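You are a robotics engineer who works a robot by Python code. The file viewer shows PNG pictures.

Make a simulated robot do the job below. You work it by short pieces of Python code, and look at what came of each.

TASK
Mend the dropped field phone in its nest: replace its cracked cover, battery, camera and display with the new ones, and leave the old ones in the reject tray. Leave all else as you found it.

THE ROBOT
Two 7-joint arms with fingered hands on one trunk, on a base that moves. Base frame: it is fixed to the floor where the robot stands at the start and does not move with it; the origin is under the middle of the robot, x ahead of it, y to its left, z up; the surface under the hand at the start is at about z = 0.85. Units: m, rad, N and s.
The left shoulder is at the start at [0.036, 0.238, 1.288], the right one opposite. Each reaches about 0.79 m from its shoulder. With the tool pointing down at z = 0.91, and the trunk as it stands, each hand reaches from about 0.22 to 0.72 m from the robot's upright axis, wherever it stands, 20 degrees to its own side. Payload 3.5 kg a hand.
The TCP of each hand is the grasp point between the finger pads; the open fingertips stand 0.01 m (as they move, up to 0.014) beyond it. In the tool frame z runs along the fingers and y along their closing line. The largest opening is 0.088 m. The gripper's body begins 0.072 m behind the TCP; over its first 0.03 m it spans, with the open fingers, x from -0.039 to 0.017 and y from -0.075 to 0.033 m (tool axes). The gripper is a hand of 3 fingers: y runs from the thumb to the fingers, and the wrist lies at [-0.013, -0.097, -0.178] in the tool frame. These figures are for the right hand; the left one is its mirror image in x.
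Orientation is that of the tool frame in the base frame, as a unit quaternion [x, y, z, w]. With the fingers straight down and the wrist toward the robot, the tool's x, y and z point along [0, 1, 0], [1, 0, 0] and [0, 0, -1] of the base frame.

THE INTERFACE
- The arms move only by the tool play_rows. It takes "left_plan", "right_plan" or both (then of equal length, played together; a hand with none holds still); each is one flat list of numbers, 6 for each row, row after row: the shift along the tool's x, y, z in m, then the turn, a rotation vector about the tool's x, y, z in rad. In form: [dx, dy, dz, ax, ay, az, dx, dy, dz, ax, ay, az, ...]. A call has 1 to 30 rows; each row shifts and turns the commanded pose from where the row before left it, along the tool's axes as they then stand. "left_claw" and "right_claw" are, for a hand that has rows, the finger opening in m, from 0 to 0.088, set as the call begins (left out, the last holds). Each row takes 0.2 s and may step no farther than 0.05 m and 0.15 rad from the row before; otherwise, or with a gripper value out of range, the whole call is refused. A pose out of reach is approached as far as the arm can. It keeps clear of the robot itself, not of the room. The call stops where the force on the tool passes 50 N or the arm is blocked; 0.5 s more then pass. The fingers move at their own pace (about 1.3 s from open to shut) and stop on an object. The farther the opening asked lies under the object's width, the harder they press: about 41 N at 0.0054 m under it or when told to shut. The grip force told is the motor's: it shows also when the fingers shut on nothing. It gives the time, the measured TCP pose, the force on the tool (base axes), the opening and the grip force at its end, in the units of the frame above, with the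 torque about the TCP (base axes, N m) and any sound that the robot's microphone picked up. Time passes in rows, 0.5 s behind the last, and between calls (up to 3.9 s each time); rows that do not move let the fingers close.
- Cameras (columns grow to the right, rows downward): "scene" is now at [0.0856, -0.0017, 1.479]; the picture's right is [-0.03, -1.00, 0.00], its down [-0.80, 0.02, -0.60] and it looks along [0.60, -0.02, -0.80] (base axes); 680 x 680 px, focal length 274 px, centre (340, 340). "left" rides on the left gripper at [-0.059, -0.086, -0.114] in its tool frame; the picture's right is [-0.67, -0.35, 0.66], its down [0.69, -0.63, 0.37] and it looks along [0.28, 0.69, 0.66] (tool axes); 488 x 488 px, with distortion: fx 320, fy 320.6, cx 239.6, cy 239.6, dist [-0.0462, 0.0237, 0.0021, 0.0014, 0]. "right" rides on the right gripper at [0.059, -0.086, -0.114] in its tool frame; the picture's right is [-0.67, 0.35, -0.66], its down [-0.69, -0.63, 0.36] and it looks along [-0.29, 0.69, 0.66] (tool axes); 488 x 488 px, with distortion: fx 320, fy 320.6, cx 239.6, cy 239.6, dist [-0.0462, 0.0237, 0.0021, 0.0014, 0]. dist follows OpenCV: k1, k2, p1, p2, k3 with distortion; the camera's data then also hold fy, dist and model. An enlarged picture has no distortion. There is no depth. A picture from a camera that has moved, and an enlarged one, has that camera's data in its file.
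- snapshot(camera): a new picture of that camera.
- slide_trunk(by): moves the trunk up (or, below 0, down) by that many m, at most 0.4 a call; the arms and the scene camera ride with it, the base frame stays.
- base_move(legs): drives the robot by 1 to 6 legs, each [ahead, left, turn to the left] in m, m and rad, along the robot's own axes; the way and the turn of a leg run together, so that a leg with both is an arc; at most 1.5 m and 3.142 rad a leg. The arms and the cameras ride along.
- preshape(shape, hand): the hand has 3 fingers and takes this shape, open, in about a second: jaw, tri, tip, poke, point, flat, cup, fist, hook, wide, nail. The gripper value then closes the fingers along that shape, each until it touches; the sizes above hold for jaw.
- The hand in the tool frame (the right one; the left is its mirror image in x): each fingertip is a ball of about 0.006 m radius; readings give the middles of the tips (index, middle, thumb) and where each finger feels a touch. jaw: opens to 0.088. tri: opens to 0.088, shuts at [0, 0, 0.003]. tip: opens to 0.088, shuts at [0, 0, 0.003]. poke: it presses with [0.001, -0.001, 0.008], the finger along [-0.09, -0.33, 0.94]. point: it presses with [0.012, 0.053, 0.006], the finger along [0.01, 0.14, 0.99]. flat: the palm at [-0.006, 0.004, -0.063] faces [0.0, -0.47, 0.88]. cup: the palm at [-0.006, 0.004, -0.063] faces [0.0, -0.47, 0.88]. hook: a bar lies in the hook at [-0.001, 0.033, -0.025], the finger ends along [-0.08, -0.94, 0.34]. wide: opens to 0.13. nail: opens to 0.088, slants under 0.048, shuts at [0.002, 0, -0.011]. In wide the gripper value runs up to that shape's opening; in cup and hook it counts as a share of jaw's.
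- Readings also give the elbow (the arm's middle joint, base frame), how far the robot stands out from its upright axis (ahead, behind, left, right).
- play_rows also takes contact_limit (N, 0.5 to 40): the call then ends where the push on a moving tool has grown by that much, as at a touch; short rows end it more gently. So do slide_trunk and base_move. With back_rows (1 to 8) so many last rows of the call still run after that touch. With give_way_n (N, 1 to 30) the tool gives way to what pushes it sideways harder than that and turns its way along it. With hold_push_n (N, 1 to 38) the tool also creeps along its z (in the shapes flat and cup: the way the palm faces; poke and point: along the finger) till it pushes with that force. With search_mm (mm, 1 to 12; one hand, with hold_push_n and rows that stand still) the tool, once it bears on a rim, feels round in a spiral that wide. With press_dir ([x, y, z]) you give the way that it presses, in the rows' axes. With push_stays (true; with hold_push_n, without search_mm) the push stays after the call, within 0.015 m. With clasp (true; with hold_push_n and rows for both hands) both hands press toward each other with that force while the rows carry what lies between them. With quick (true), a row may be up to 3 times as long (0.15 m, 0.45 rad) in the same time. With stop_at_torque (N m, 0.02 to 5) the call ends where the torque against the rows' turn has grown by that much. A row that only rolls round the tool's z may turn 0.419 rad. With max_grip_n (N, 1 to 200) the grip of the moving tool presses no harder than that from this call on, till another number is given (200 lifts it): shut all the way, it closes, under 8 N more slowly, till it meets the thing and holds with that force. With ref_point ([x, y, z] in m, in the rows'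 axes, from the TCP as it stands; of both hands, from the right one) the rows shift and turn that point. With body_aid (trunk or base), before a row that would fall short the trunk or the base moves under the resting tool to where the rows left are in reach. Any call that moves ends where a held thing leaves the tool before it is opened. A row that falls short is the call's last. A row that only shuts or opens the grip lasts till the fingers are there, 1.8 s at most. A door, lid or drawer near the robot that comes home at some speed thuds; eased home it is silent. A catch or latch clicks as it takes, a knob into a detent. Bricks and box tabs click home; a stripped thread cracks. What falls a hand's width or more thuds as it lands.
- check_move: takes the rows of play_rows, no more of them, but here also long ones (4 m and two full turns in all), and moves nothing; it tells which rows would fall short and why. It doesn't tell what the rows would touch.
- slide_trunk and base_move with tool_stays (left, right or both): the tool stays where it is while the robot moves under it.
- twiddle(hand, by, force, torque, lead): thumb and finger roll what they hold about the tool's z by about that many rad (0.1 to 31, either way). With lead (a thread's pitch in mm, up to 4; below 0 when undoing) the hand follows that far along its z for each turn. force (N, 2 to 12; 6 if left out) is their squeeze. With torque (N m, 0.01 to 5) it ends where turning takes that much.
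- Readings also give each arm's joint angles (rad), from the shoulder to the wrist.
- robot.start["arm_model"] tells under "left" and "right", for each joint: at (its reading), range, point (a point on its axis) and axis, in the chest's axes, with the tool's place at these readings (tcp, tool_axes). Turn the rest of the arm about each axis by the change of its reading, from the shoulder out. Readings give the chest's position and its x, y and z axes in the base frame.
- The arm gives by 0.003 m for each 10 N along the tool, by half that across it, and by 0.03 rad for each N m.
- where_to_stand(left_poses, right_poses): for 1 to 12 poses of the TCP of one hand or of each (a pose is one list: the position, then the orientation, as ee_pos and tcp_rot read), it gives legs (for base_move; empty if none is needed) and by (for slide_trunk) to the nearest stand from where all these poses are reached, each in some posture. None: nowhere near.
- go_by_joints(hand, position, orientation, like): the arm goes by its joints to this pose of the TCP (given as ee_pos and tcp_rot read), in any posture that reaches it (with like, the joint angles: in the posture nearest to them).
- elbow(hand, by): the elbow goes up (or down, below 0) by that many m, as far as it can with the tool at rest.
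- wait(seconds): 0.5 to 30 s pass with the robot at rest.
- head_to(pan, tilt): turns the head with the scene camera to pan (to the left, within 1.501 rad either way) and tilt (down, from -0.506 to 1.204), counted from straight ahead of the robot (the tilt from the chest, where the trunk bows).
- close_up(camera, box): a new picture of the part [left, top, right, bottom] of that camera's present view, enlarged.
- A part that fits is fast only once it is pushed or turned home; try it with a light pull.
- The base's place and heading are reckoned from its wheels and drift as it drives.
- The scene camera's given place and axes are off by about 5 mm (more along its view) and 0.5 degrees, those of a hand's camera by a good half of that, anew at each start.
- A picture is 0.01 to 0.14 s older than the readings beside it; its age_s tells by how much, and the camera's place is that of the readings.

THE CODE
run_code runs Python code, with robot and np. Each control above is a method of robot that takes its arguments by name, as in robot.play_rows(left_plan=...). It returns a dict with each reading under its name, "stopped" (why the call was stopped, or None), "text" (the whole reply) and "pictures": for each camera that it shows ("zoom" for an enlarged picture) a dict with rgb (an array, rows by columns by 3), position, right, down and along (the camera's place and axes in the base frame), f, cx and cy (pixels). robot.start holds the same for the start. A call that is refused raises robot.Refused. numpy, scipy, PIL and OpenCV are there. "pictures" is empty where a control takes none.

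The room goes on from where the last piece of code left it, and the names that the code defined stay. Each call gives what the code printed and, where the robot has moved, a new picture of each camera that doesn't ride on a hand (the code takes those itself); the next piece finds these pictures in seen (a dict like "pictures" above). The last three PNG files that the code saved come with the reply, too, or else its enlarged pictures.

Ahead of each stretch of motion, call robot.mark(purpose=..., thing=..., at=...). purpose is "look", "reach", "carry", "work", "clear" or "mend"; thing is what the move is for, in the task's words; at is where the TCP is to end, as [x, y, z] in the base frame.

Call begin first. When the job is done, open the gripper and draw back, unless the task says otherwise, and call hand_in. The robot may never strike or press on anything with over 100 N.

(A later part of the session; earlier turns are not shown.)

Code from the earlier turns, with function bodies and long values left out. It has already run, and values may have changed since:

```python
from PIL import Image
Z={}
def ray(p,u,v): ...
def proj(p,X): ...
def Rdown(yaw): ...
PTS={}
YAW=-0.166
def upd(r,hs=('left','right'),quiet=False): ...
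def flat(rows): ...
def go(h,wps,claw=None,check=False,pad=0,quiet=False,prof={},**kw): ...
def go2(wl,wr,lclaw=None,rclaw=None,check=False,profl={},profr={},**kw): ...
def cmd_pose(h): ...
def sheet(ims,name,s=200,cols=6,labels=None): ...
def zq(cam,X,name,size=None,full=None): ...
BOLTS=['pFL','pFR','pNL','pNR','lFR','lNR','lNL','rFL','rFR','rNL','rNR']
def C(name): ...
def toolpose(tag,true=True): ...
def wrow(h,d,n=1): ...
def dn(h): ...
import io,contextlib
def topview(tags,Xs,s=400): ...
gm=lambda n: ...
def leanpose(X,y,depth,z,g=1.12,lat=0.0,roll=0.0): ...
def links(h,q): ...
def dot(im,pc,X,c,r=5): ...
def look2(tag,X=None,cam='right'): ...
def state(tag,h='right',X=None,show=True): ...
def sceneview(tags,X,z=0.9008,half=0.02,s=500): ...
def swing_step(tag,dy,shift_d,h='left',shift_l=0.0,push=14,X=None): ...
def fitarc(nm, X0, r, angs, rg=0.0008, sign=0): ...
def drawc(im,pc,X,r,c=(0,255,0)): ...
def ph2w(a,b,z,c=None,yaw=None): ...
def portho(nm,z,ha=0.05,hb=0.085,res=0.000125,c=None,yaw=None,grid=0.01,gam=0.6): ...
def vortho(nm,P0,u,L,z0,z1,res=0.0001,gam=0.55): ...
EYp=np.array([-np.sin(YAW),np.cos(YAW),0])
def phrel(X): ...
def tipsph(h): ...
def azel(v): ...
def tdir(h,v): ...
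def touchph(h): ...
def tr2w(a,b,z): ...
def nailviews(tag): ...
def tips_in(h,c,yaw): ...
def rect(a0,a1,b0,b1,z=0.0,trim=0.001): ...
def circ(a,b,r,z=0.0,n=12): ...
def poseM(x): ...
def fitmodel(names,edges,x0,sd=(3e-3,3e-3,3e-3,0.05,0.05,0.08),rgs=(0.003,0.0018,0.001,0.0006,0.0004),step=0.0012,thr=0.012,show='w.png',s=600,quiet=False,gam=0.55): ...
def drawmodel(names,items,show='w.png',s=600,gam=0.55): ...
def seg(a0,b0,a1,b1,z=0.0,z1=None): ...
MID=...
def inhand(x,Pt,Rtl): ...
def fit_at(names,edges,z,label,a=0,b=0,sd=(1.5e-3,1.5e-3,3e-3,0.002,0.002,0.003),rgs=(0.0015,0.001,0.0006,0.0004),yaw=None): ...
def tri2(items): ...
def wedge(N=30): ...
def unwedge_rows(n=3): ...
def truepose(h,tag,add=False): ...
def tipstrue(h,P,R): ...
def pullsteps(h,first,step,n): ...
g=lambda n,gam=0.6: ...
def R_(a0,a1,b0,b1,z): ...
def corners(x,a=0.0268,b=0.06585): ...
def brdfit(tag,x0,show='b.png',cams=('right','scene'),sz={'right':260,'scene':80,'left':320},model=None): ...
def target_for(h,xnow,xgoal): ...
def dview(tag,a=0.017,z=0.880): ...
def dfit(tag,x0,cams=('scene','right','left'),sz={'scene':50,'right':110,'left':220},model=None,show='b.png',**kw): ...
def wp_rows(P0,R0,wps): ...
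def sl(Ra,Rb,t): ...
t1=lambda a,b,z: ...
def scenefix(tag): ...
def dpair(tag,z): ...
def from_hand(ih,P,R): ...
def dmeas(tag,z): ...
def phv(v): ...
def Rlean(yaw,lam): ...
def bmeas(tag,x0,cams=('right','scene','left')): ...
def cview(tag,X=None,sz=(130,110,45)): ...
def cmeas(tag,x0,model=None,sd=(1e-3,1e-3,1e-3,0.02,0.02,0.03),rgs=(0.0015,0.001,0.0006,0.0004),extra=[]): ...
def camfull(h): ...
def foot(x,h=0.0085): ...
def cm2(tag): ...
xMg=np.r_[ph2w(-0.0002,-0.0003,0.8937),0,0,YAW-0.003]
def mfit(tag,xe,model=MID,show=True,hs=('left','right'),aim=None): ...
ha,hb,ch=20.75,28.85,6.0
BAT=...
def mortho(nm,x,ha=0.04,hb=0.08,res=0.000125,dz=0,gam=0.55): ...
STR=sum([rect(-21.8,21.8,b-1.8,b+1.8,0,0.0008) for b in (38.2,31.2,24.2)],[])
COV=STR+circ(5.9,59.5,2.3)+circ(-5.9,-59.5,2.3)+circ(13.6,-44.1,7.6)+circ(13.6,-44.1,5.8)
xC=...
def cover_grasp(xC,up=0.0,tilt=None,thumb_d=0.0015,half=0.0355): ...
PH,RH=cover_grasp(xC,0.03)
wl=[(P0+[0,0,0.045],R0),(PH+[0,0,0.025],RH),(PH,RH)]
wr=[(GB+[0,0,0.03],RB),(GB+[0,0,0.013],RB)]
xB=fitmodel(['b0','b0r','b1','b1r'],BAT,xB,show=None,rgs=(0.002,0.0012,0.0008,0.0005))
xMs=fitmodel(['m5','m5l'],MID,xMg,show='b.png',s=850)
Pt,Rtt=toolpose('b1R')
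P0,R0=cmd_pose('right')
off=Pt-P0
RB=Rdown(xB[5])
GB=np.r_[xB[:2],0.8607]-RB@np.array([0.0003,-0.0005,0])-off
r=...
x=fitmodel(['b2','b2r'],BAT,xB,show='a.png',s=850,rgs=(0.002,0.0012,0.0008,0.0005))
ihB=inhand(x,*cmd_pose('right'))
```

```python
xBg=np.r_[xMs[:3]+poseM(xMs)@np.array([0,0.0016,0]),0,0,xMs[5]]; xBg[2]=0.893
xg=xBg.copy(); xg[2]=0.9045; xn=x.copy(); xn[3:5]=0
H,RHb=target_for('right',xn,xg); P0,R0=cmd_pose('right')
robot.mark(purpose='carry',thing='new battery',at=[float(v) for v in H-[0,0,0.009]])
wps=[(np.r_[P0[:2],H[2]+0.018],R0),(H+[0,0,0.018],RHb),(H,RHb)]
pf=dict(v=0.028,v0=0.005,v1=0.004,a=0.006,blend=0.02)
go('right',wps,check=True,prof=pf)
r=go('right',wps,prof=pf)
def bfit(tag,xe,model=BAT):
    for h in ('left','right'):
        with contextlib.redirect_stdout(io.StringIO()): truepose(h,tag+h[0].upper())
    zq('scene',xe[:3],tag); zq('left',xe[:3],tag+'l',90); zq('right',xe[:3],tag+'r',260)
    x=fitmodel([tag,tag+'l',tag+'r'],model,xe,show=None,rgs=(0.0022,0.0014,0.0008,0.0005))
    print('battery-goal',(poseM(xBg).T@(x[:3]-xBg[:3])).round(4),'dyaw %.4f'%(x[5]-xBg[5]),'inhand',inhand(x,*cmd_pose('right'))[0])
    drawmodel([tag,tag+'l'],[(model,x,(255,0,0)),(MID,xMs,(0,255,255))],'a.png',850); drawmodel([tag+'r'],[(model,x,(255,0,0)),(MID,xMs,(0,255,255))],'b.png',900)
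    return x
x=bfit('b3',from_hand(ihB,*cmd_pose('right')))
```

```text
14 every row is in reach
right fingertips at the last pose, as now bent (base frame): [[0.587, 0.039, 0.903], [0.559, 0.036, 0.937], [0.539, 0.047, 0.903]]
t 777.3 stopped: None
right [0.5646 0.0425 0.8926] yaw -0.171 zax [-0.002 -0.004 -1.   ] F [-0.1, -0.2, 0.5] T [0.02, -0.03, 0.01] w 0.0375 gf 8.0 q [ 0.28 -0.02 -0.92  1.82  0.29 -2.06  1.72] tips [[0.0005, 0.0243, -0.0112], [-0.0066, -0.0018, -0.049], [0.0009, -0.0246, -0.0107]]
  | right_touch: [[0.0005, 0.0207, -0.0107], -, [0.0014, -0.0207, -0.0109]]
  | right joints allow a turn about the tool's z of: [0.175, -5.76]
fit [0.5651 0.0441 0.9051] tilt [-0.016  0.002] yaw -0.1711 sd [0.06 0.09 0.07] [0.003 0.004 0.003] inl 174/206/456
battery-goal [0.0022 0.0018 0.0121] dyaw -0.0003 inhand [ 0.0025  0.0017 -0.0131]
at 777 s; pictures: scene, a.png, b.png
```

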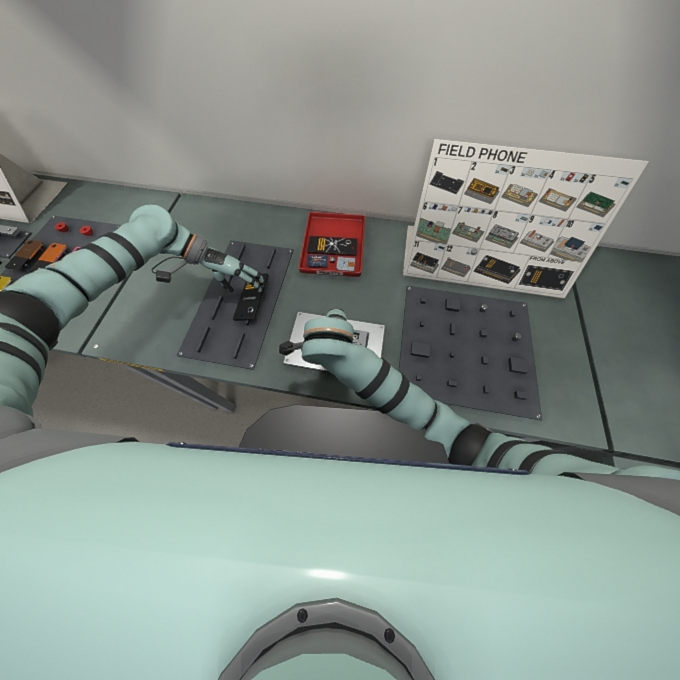

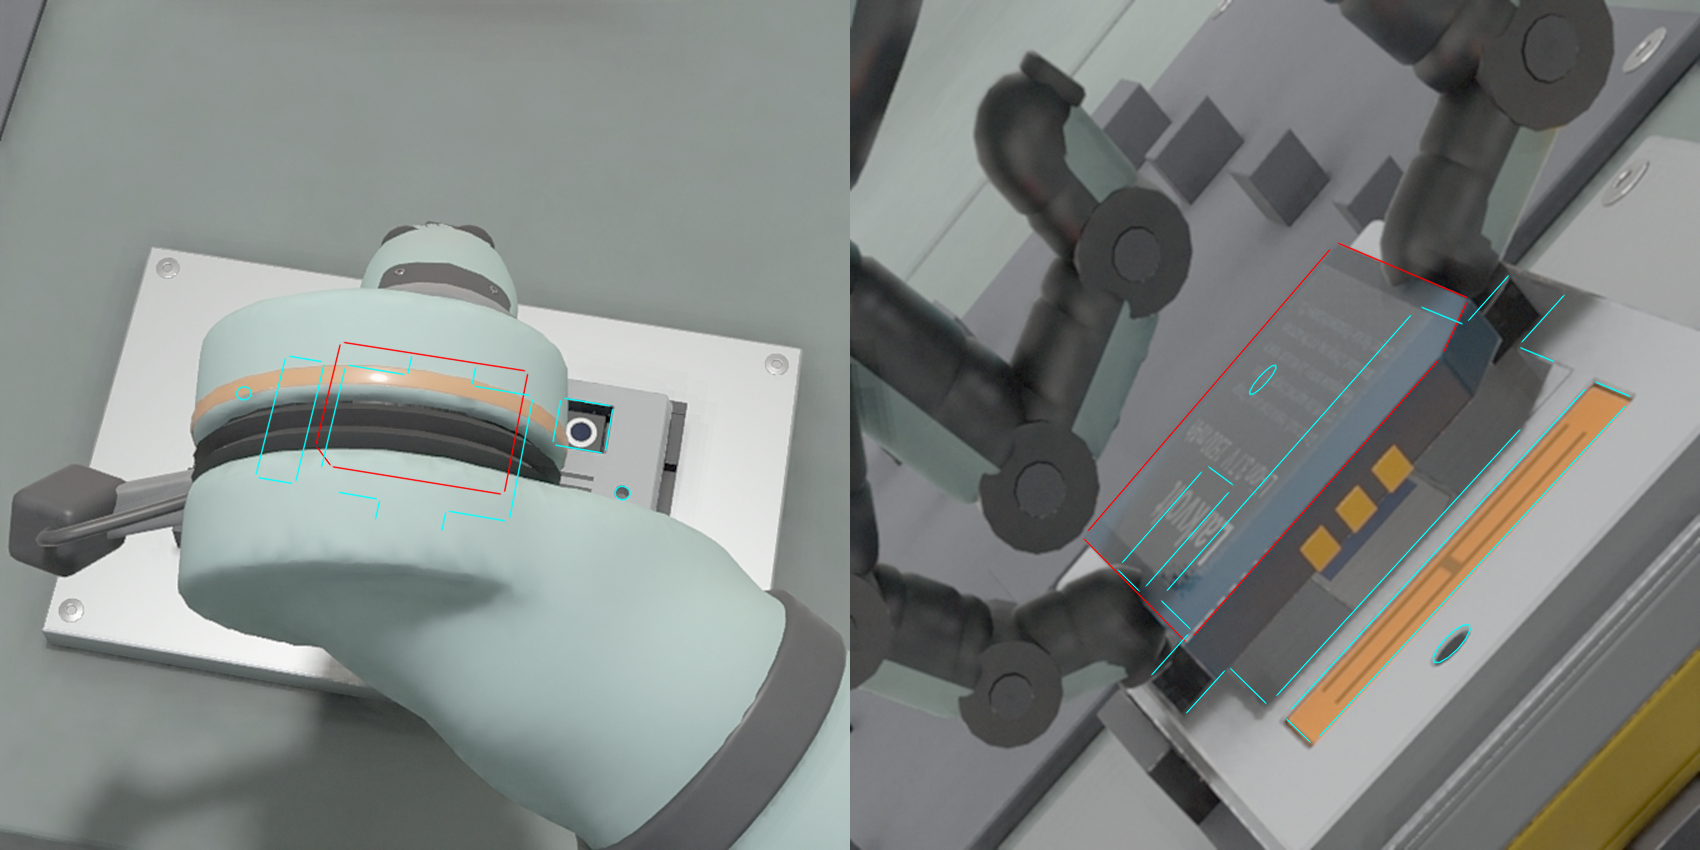

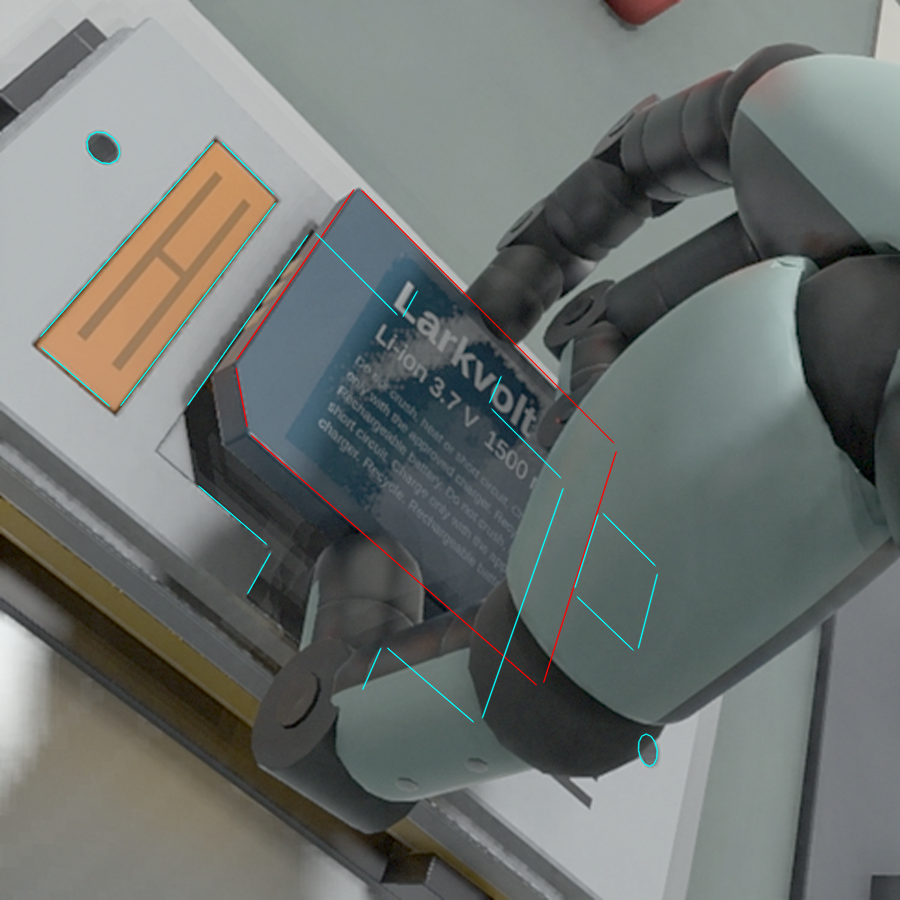

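```python
xg=xBg.copy(); xg[2]=0.8997; xn=x.copy(); xn[3]*=0.6; xn[4]=0
Pt,Rtg=target_for('right',xn,xg); P0,R0=cmd_pose('right')
rows=wp_rows(P0,R0,[(np.r_[Pt[:2],P0[2]-0.002],Rtg),(np.r_[Pt[:2],P0[2]-0.004],Rtg),(Pt,Rtg)])
r=upd(robot.play_rows(right_plan=flat(rows),contact_limit=3),('right',))
x=bfit('b4',xg)
```

```text
t 778.9 stopped: stopped in row 3 (right hand): the force on the tool changed by as much as was asked; the commanded pose now lies on the row's line, as far along as the tool got
right [0.5614 0.0413 0.8884] yaw -0.169 zax [-0.003  0.003 -1.   ] F [0.2, -0.1, 0.0] T [0.01, 0.01, 0.0] w 0.0375 gf 7.8 q [ 0.27 -0.01 -0.93  1.83  0.29 -2.04  1.72] tips [[0.0005, 0.0243, -0.0112], [-0.0066, -0.0018, -0.049], [0.0009, -0.0246, -0.0107]]
  | right_touch: [[0.0002, 0.0217, -0.0113], -, [0.0009, -0.0208, -0.0111]]
  | right joints allow a turn about the tool's z of: [0.175, -5.76]
  | stopped in row 3 (right hand): the force on the tool changed by as much as was asked; the commanded pose now lies on the row's line, as far along as the tool got
fit [0.5624 0.043  0.9009] tilt [-0.005  0.006] yaw -0.1751 sd [0.08 0.12 0.06] [0.002 0.004 0.004] inl 149/203/456
battery-goal [-0.0002  0.0002  0.0079] dyaw -0.0042 inhand [ 0.0027  0.0015 -0.0129]
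at 779 s; pictures: scene, a.png, b.png
```

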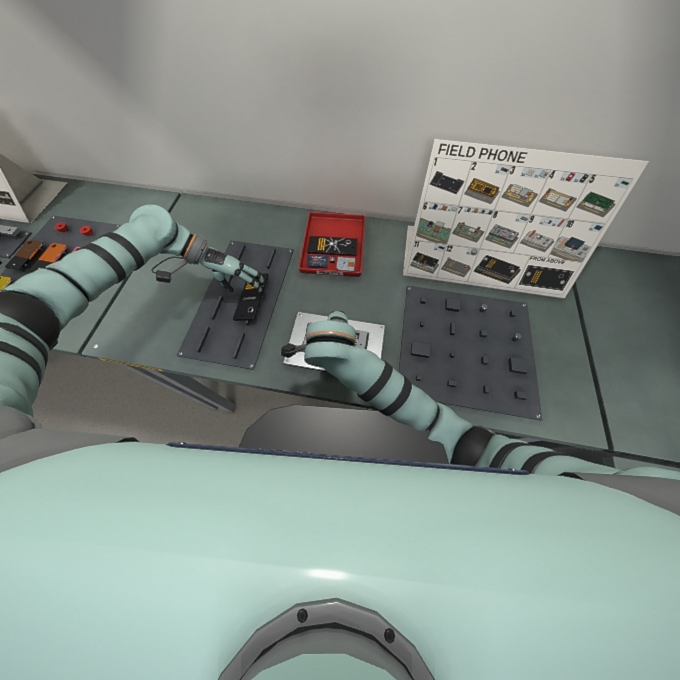

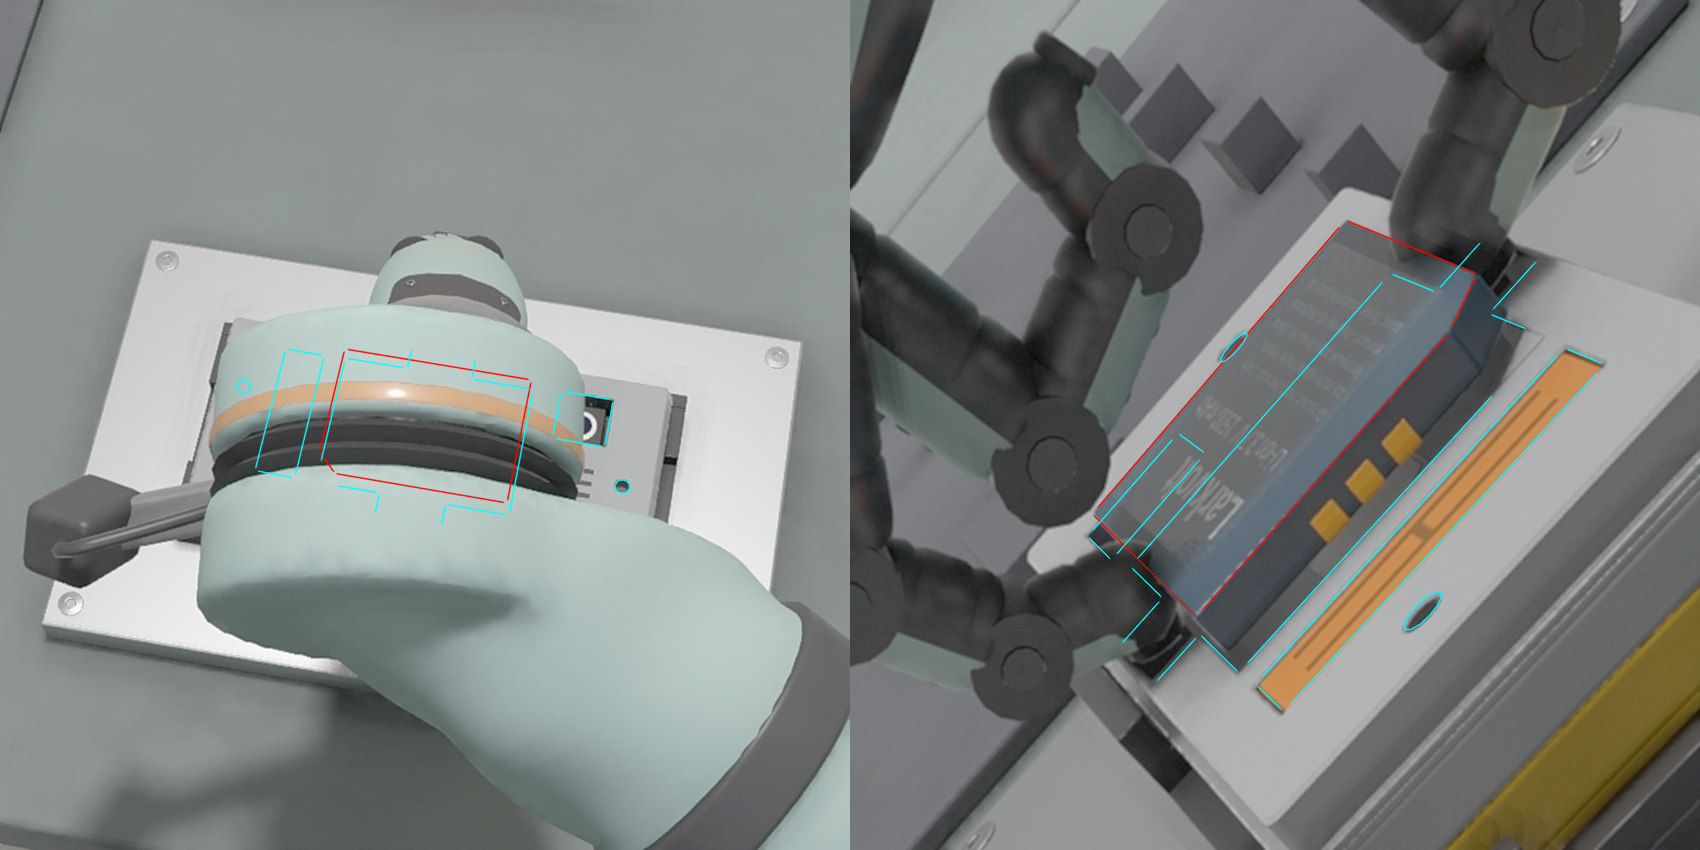

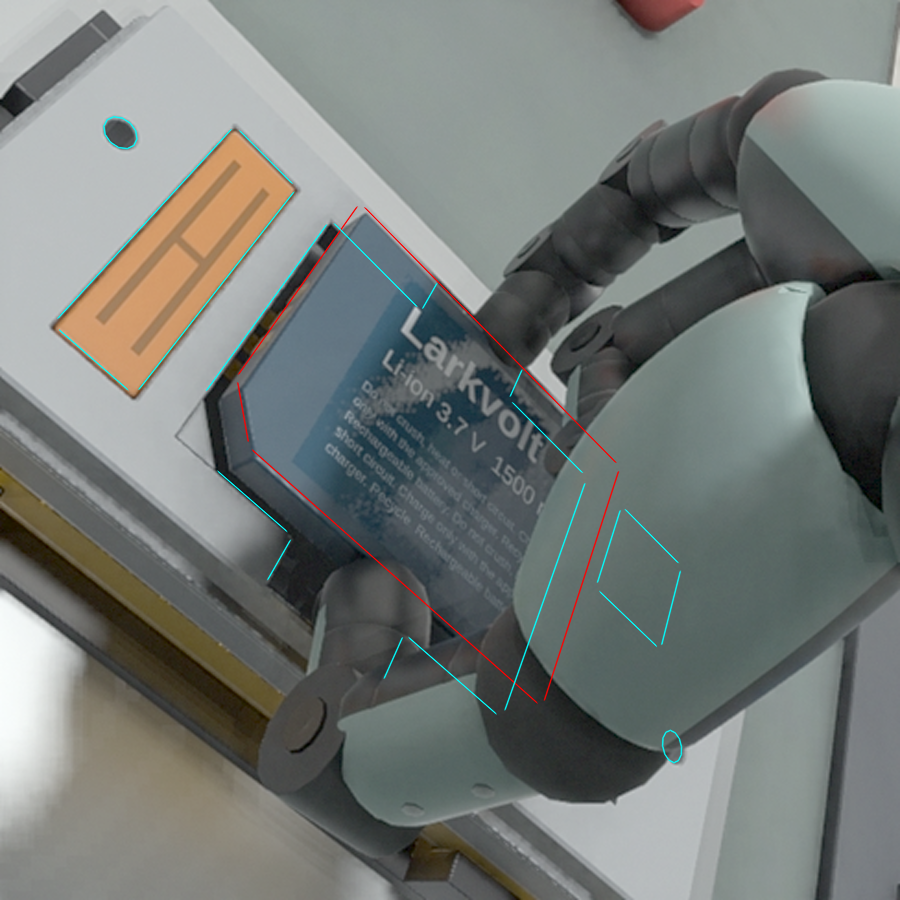

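```python
zq('right',x[:3]+0.022*EYp,'b4r2',150); zq('left',x[:3],'b4l2',82)
sheet([g('b4r2',0.45),g('b4l2',0.45)],'a.png',1000,2)
```

```text
at 779 s; pictures: a.png
```

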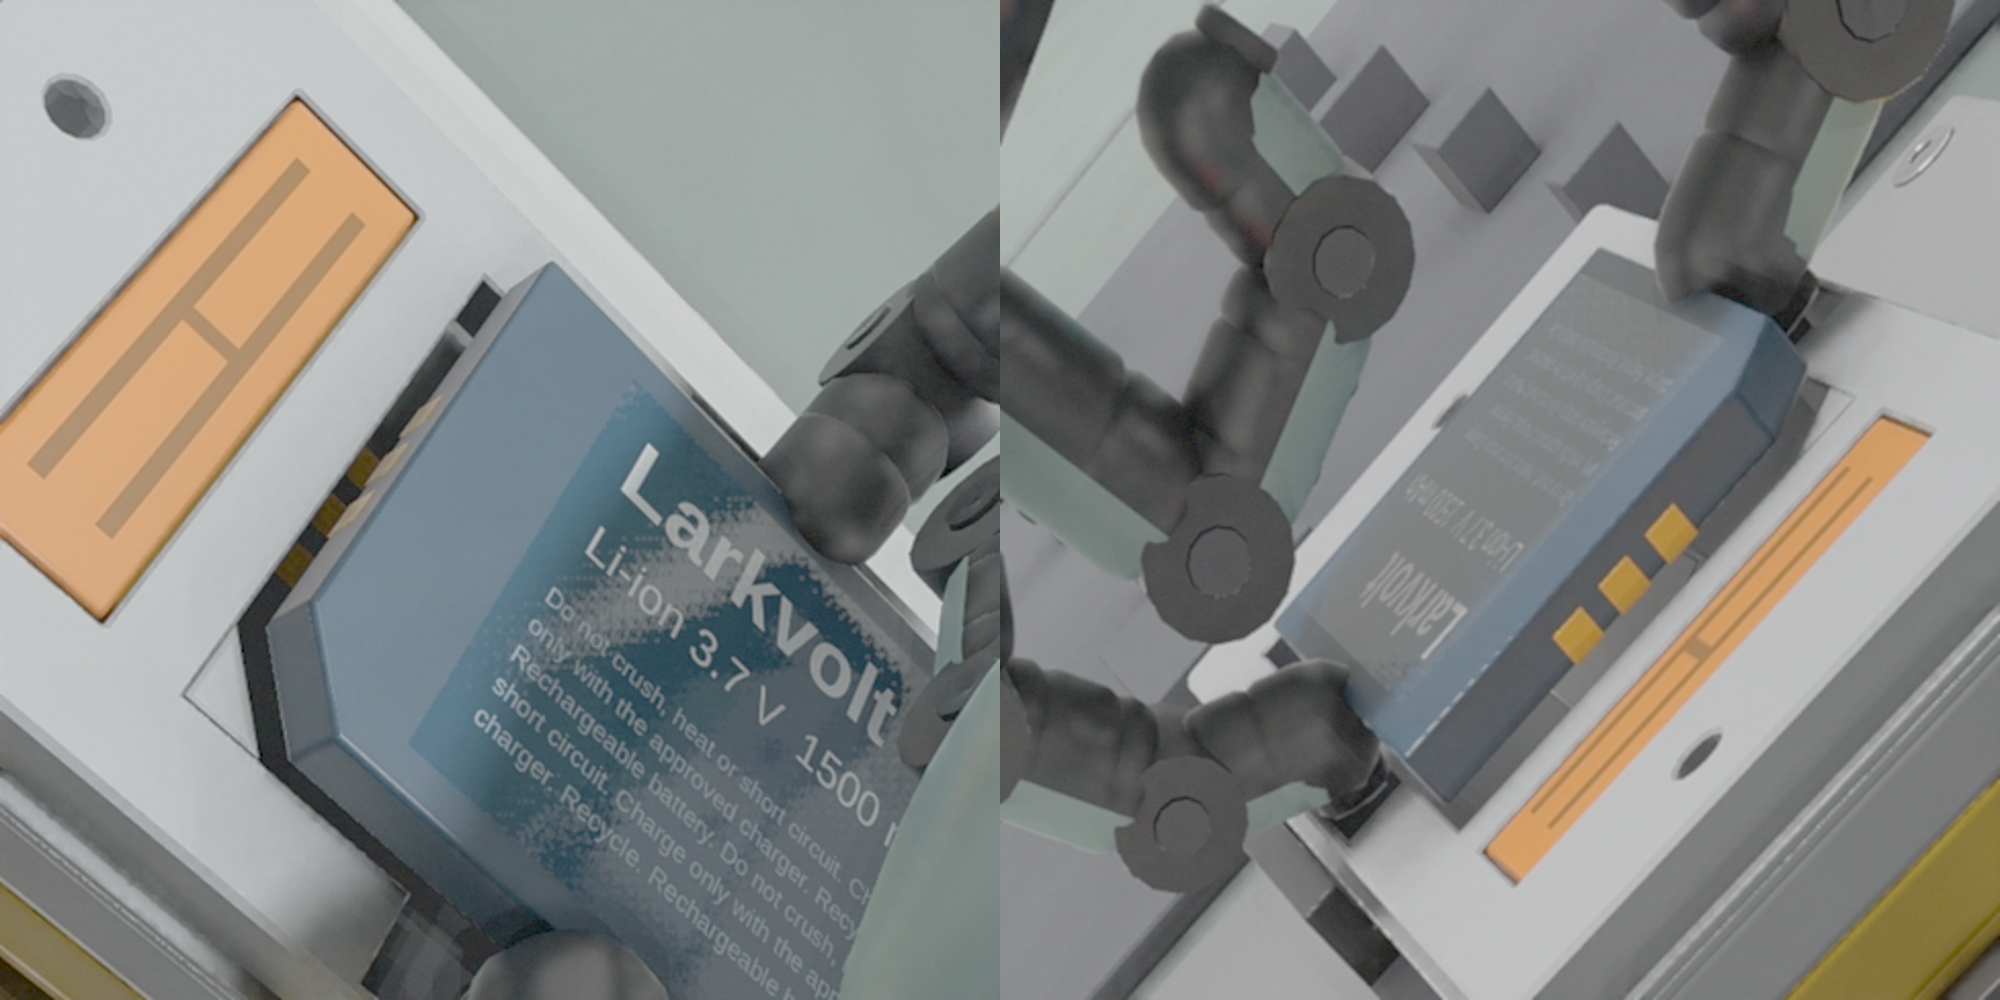

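```python
def mrel(X): return ((poseM(np.r_[0,0,0,0,0,xMs[5]]).T@(X-np.r_[xMs[:2],0]))*1000).round(2)
for nm,a,b in (('top ch-left',(313,601),(735,390)),('top ch-near',(334,738),(766,313)),('top far-left',(552,261),(404,757)),('bot ch-left',(268,626),(774,437)),('bot ch-near',(291,761),(806,367)),('bot far-left',(500,297),(449,803)),('bay far-left',(485,274),(461,830)),('bay near-left',(183,695),(855,398)),('ant',(299,95),(518,885)),('ant2',(104,623),(884,414))):
    X,e=tri2([('b4r2',a,1000),('b4l2',b,1000)]); print(nm,mrel(X),e)
def onz(n,uv,s,z):
    k=Z[n]['rgb'].shape[0]/s; o,d=ray(C(n),(uv[0]+0.5)*k-0.5,(uv[1]+0.5)*k-0.5); return o+d*(z-o[2])/d[2]
for uv in ((598,246),(277,627)): print([mrel(onz('b4l2',uv,1000,z)) for z in (0.9,0.9005,0.901)])
```

```text
top ch-left [-15.11  29.16 900.29] [0.1, 0.1]
top ch-near [-21.21  23.34 900.61] [0.2, 0.2]
top far-left [ 20.6   28.82 900.22] [0.1, 0.1]
bot ch-left [-15.24  29.26 895.46] [0.0, 0.0]
bot ch-near [-21.08  23.14 895.31] [0.2, 0.2]
bot far-left [ 20.21  28.85 894.66] [0.4, 0.4]
bay far-left [ 21.31  30.69 893.4 ] [0.1, 0.1]
bay near-left [-21.31  30.5  893.14] [0.1, 0.1]
ant [ 21.21  49.34 893.13] [0.0, 0.0]
ant2 [-21.11  36.97 892.82] [0.1, 0.1]
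[array([-21.66, -31.39, 900.  ]), array([-21.41, -29.43, 900.5 ]), array([-21.17, -27.47, 901.  ])]
[array([ 20.11, -28.69, 900.  ]), array([ 20.15, -26.74, 900.5 ]), array([ 20.18, -24.79, 901.  ])]
at 779 s; pictures: none, as the robot has not moved
```

```python
Mm=poseM(np.r_[0,0,0,0,0,xMs[5]])
xBg=np.r_[np.r_[xMs[:2],0.893]+Mm@np.array([0,0.0013,0]),0,0,xMs[5]]
xn=np.r_[np.r_[xMs[:2],0.9004]+Mm@np.array([-0.00035,0.0002,0]),0,0,xMs[5]-0.006]
xg=xBg.copy(); xg[2]=0.8990
Pt,Rtg=target_for('right',xn,xg); P0,R0=cmd_pose('right')
r=upd(robot.play_rows(right_plan=flat(wp_rows(P0,R0,[(Pt,Rtg)]))),('right',))
BATV=BAT+seg(-ha,-hb+1,-ha,hb-ch-0.5,-0.0051)+seg(-ha+0.5,hb-ch+0.5,-ha+ch-0.5,hb-0.5,-0.0051)+seg(-ha+ch+0.5,hb,ha-1,hb,-0.0051)
def bfit(tag,xe,model=BATV,rgs=(0.0012,0.0008,0.0005,0.0004)):
    for h in ('left','right'):
        with contextlib.redirect_stdout(io.StringIO()): truepose(h,tag+h[0].upper())
    zq('left',xe[:3],tag+'l',82); zq('right',xe[:3]+0.018*EYp,tag+'r',170)
    x=fitmodel([tag+'l',tag+'r'],model,xe,show=None,rgs=rgs,sd=(1.5e-3,1.5e-3,1.5e-3,0.03,0.02,0.02))
    print('battery-goal',(poseM(xBg).T@(x[:3]-xBg[:3])).round(4),'dyaw %.4f'%(x[5]-xBg[5]),'inhand',inhand(x,*cmd_pose('right'))[0])
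    drawmodel([tag+'r',tag+'l'],[(model,x,(255,0,0)),(MID,xMs,(0,255,255))],'a.png',1000,0.45)
    return x
x=bfit('b5',xg)
```

```text
t 779.4 stopped: None
right [0.5615 0.0429 0.8867] yaw -0.169 zax [ 0.     0.006 -1.   ] F [-1.0, -0.8, 1.5] T [-0.01, -0.05, -0.03] w 0.0377 gf 8.4 q [ 0.27 -0.01 -0.93  1.82  0.28 -2.03  1.73] tips [[0.0005, 0.0243, -0.0112], [-0.0066, -0.0018, -0.049], [0.0017, -0.0249, -0.0118]]
  | right_touch: [[0.0007, 0.0226, -0.0099], -, [0.0014, -0.0211, -0.012]]
  | right joints allow a turn about the tool's z of: [0.175, -5.76]
fit [0.5629 0.0436 0.9004] tilt [-0.004  0.017] yaw -0.1699 sd [0.06 0.08 0.05] [0.002 0.003 0.004] inl 257/311/452
battery-goal [0.0002 0.0012 0.0074] dyaw 0.0010 inhand [ 0.0021  0.0014 -0.0144]
at 779 s; pictures: scene, a.png
```

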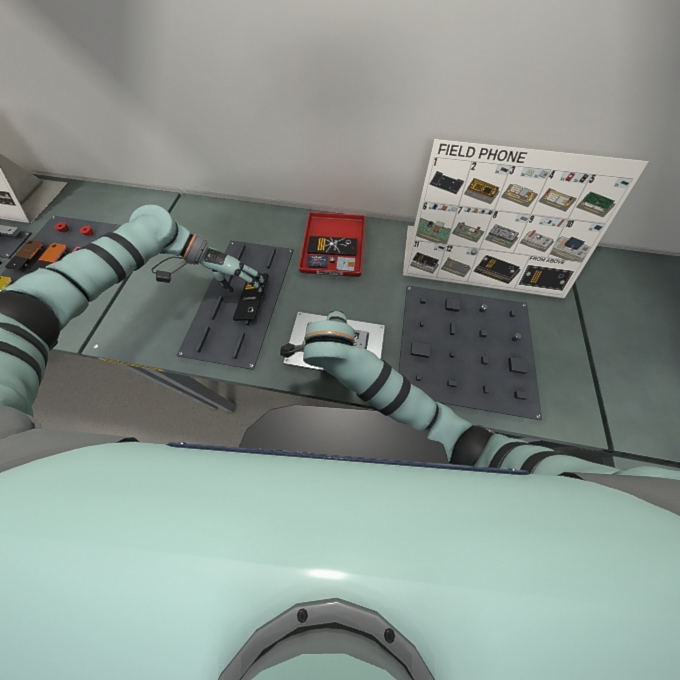

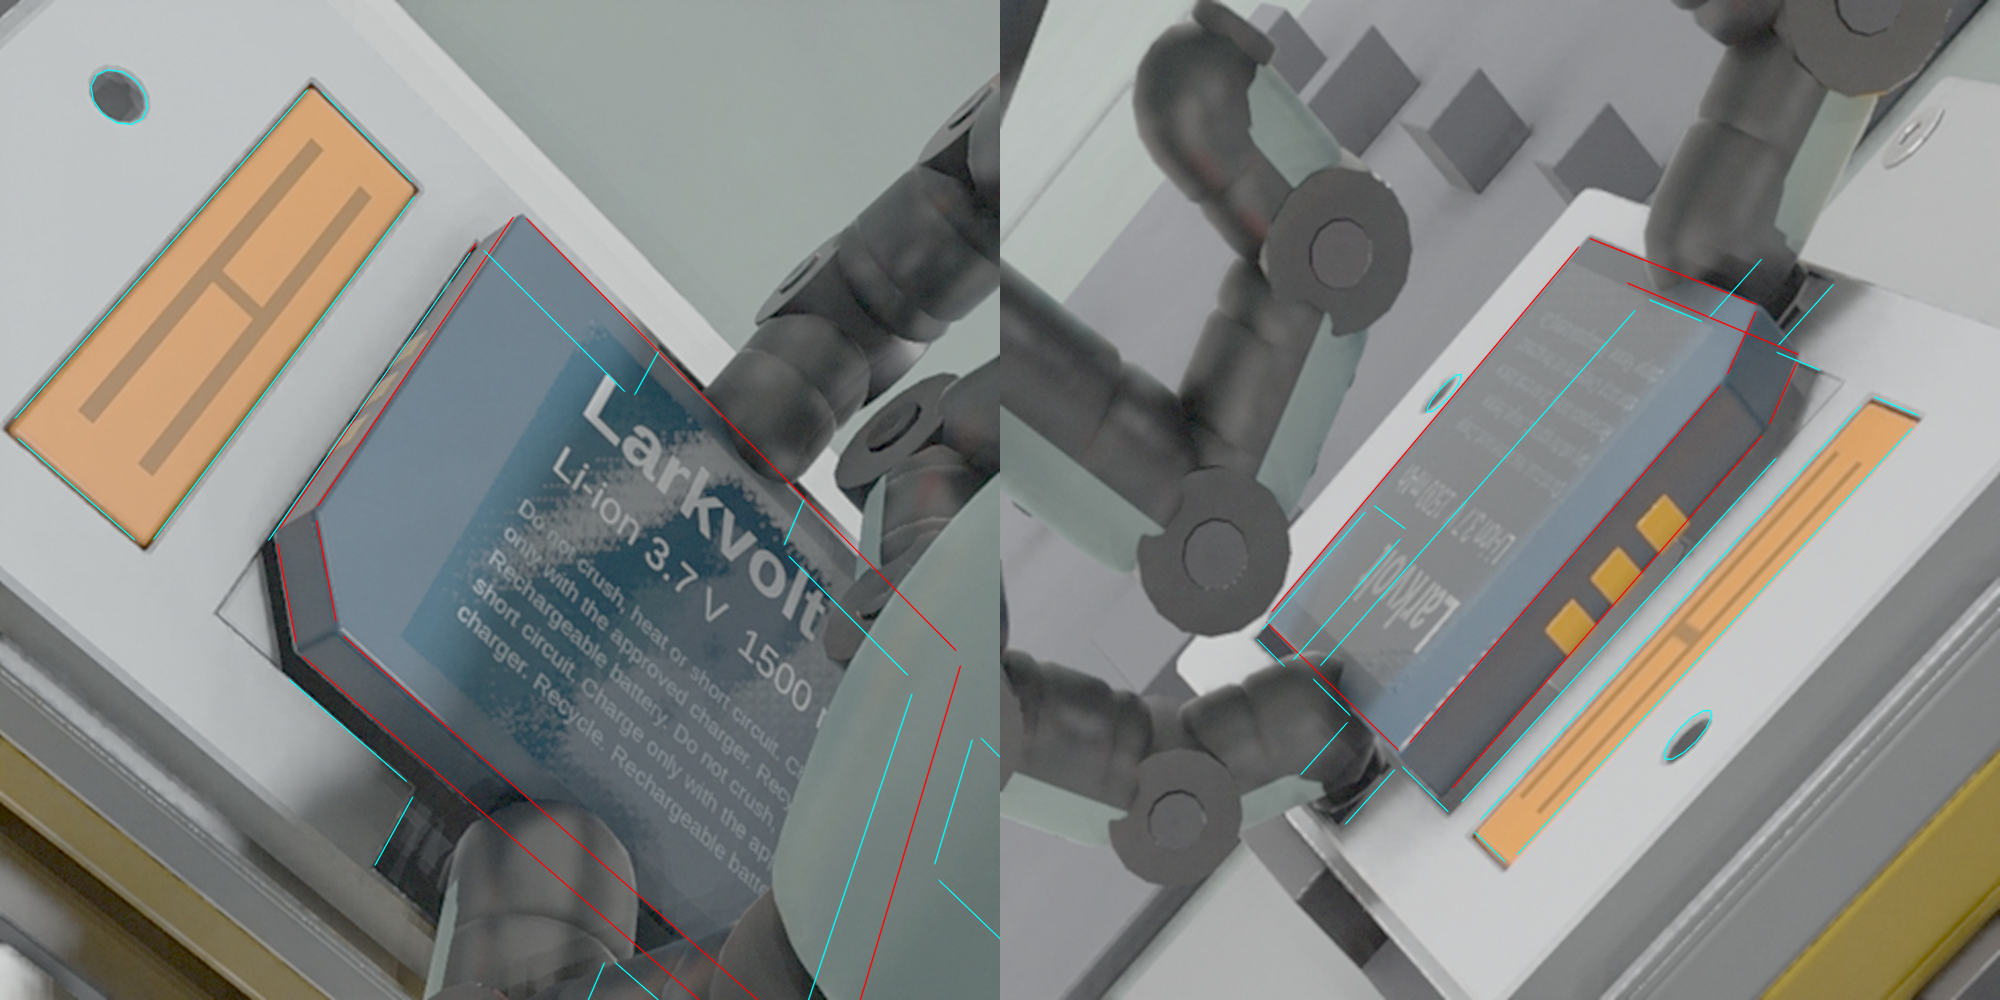

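```python
tips_in('right',xMs[:2],xMs[5])
Pn=np.r_[xMs[:2],0.893]+Mm@np.array([-0.025,0.002,0]); Pf=np.r_[xMs[:2],0.893]+Mm@np.array([0.025,0.002,0])
def crop(n,X,half,out=650,gam=0.42):
    u,v=proj(C(n),X)[0]; im=Image.fromarray(g(n,gam)); return np.array(im.crop((int(u-half),int(v-half),int(u+half),int(v+half))).resize((out,out),Image.BICUBIC))
zq('left',Pn,'t1'); zq('left',Pf,'t2'); zq('right',Pn,'t3')
sheet([crop('t1',Pn,90),crop('t2',Pf,90),g('t3',0.42),crop('m5l',Pn,60),crop('m5l',Pf,60),crop('m1r',Pf+[0,0,0.019],60)],'a.png',650,3)
zq('scene',ph2w(0,0,0.89),'tmp'); Image.fromarray(mortho('m5',xMs,0.04,0.04,0.00008)).save('b.png')
```

```text
tips [[0.0232, 0.0021, 0.8979], [-0.0029, -0.0053, 0.9357], [-0.026, 0.0031, 0.8985]] touch [[0.0215, 0.0023, 0.8966], None, [-0.0222, 0.0028, 0.8987]]
at 779 s; pictures: a.png, b.png
```

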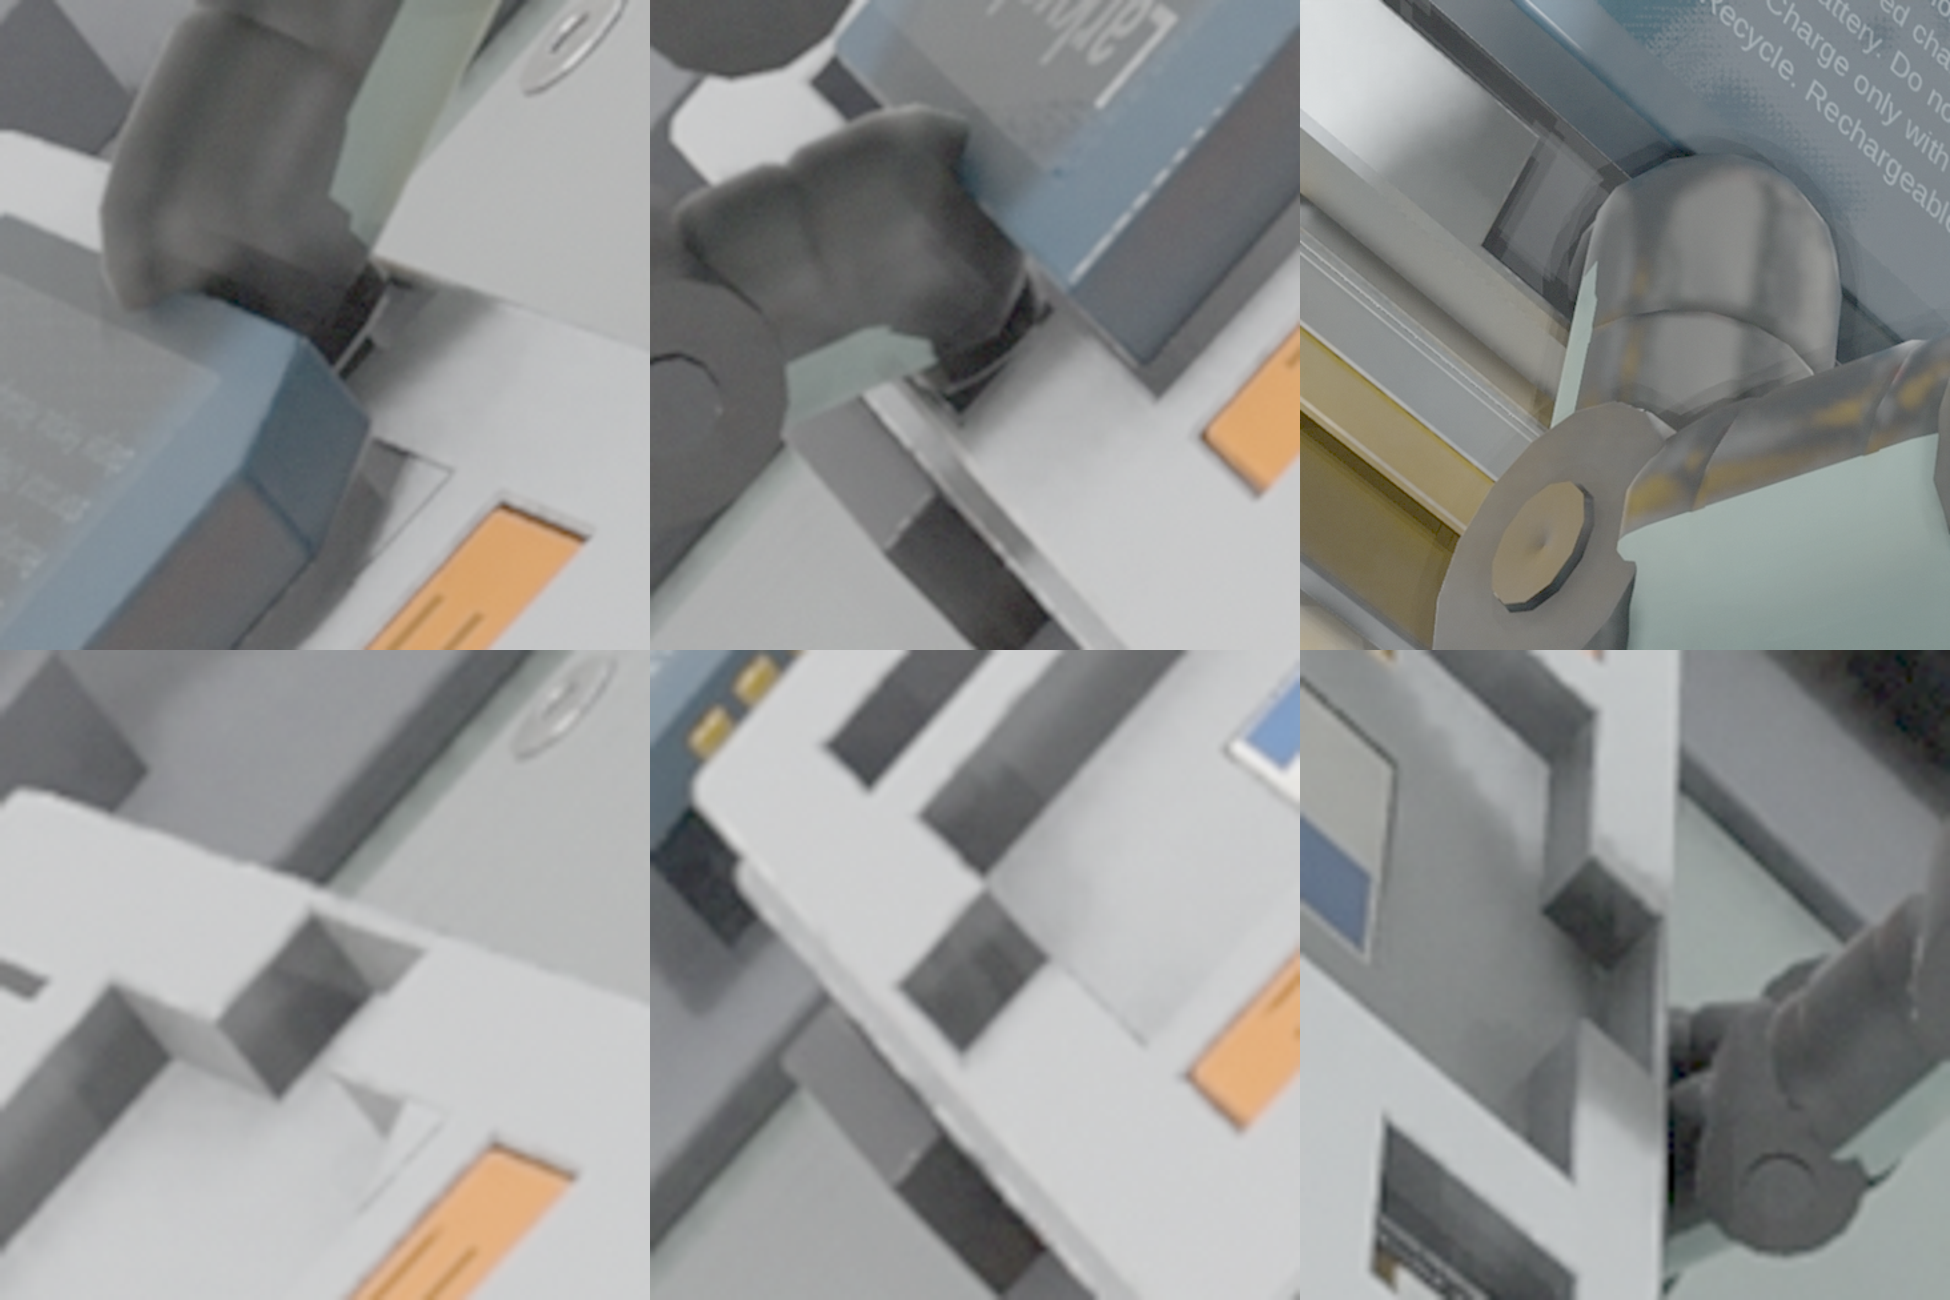

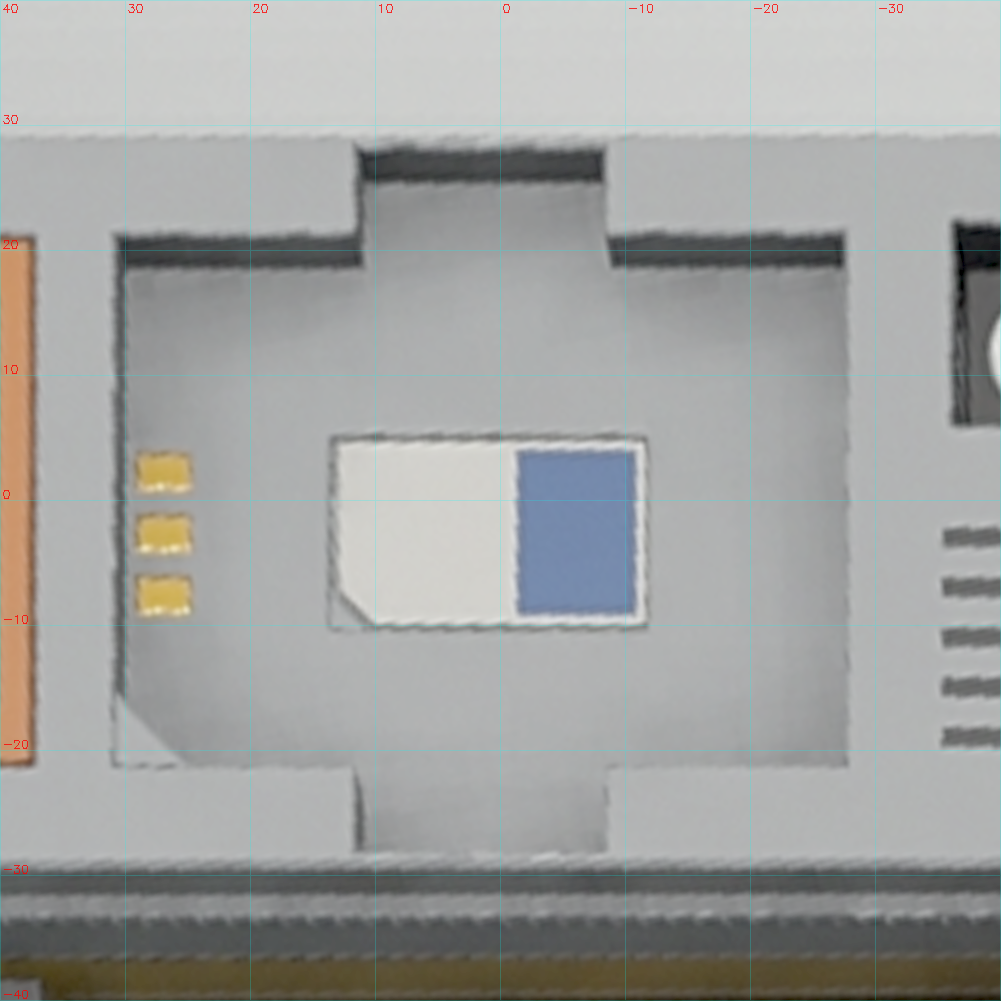

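```python
xBg=np.r_[np.r_[xMs[:2],0.893]+Mm@np.array([0,0.0014,0]),0,0,xMs[5]]
d=Mm@np.array([-0.0001,-0.0009,0.0004])
r=upd(robot.play_rows(right_plan=wrow('right',d,1)+[0.]*6),('right',))
xe=x.copy(); xe[:2]+=d[:2]
x=bfit('b6',xe)
```

```text
t 779.8 stopped: None
right [0.5615 0.0424 0.8865] yaw -0.171 zax [ 0.     0.006 -1.   ] F [-1.1, 0.9, 3.9] T [-0.01, -0.11, 0.0] w 0.0377 gf 7.9 q [ 0.27 -0.01 -0.93  1.82  0.28 -2.03  1.72] tips [[0.0005, 0.0243, -0.0112], [-0.0066, -0.0018, -0.049], [0.0017, -0.0249, -0.0118]]
  | right_touch: [[0.0025, 0.0236, -0.0086], -, [0.0008, -0.0204, -0.0123]]
  | right joints allow a turn about the tool's z of: [0.175, -5.76]
fit [0.5629 0.0432 0.9004] tilt [-0.002  0.015] yaw -0.1642 sd [0.06 0.08 0.05] [0.002 0.003 0.004] inl 256/306/452
battery-goal [0.0003 0.0007 0.0074] dyaw 0.0066 inhand [ 0.0026  0.0017 -0.0133]
at 780 s; pictures: scene, a.png
```

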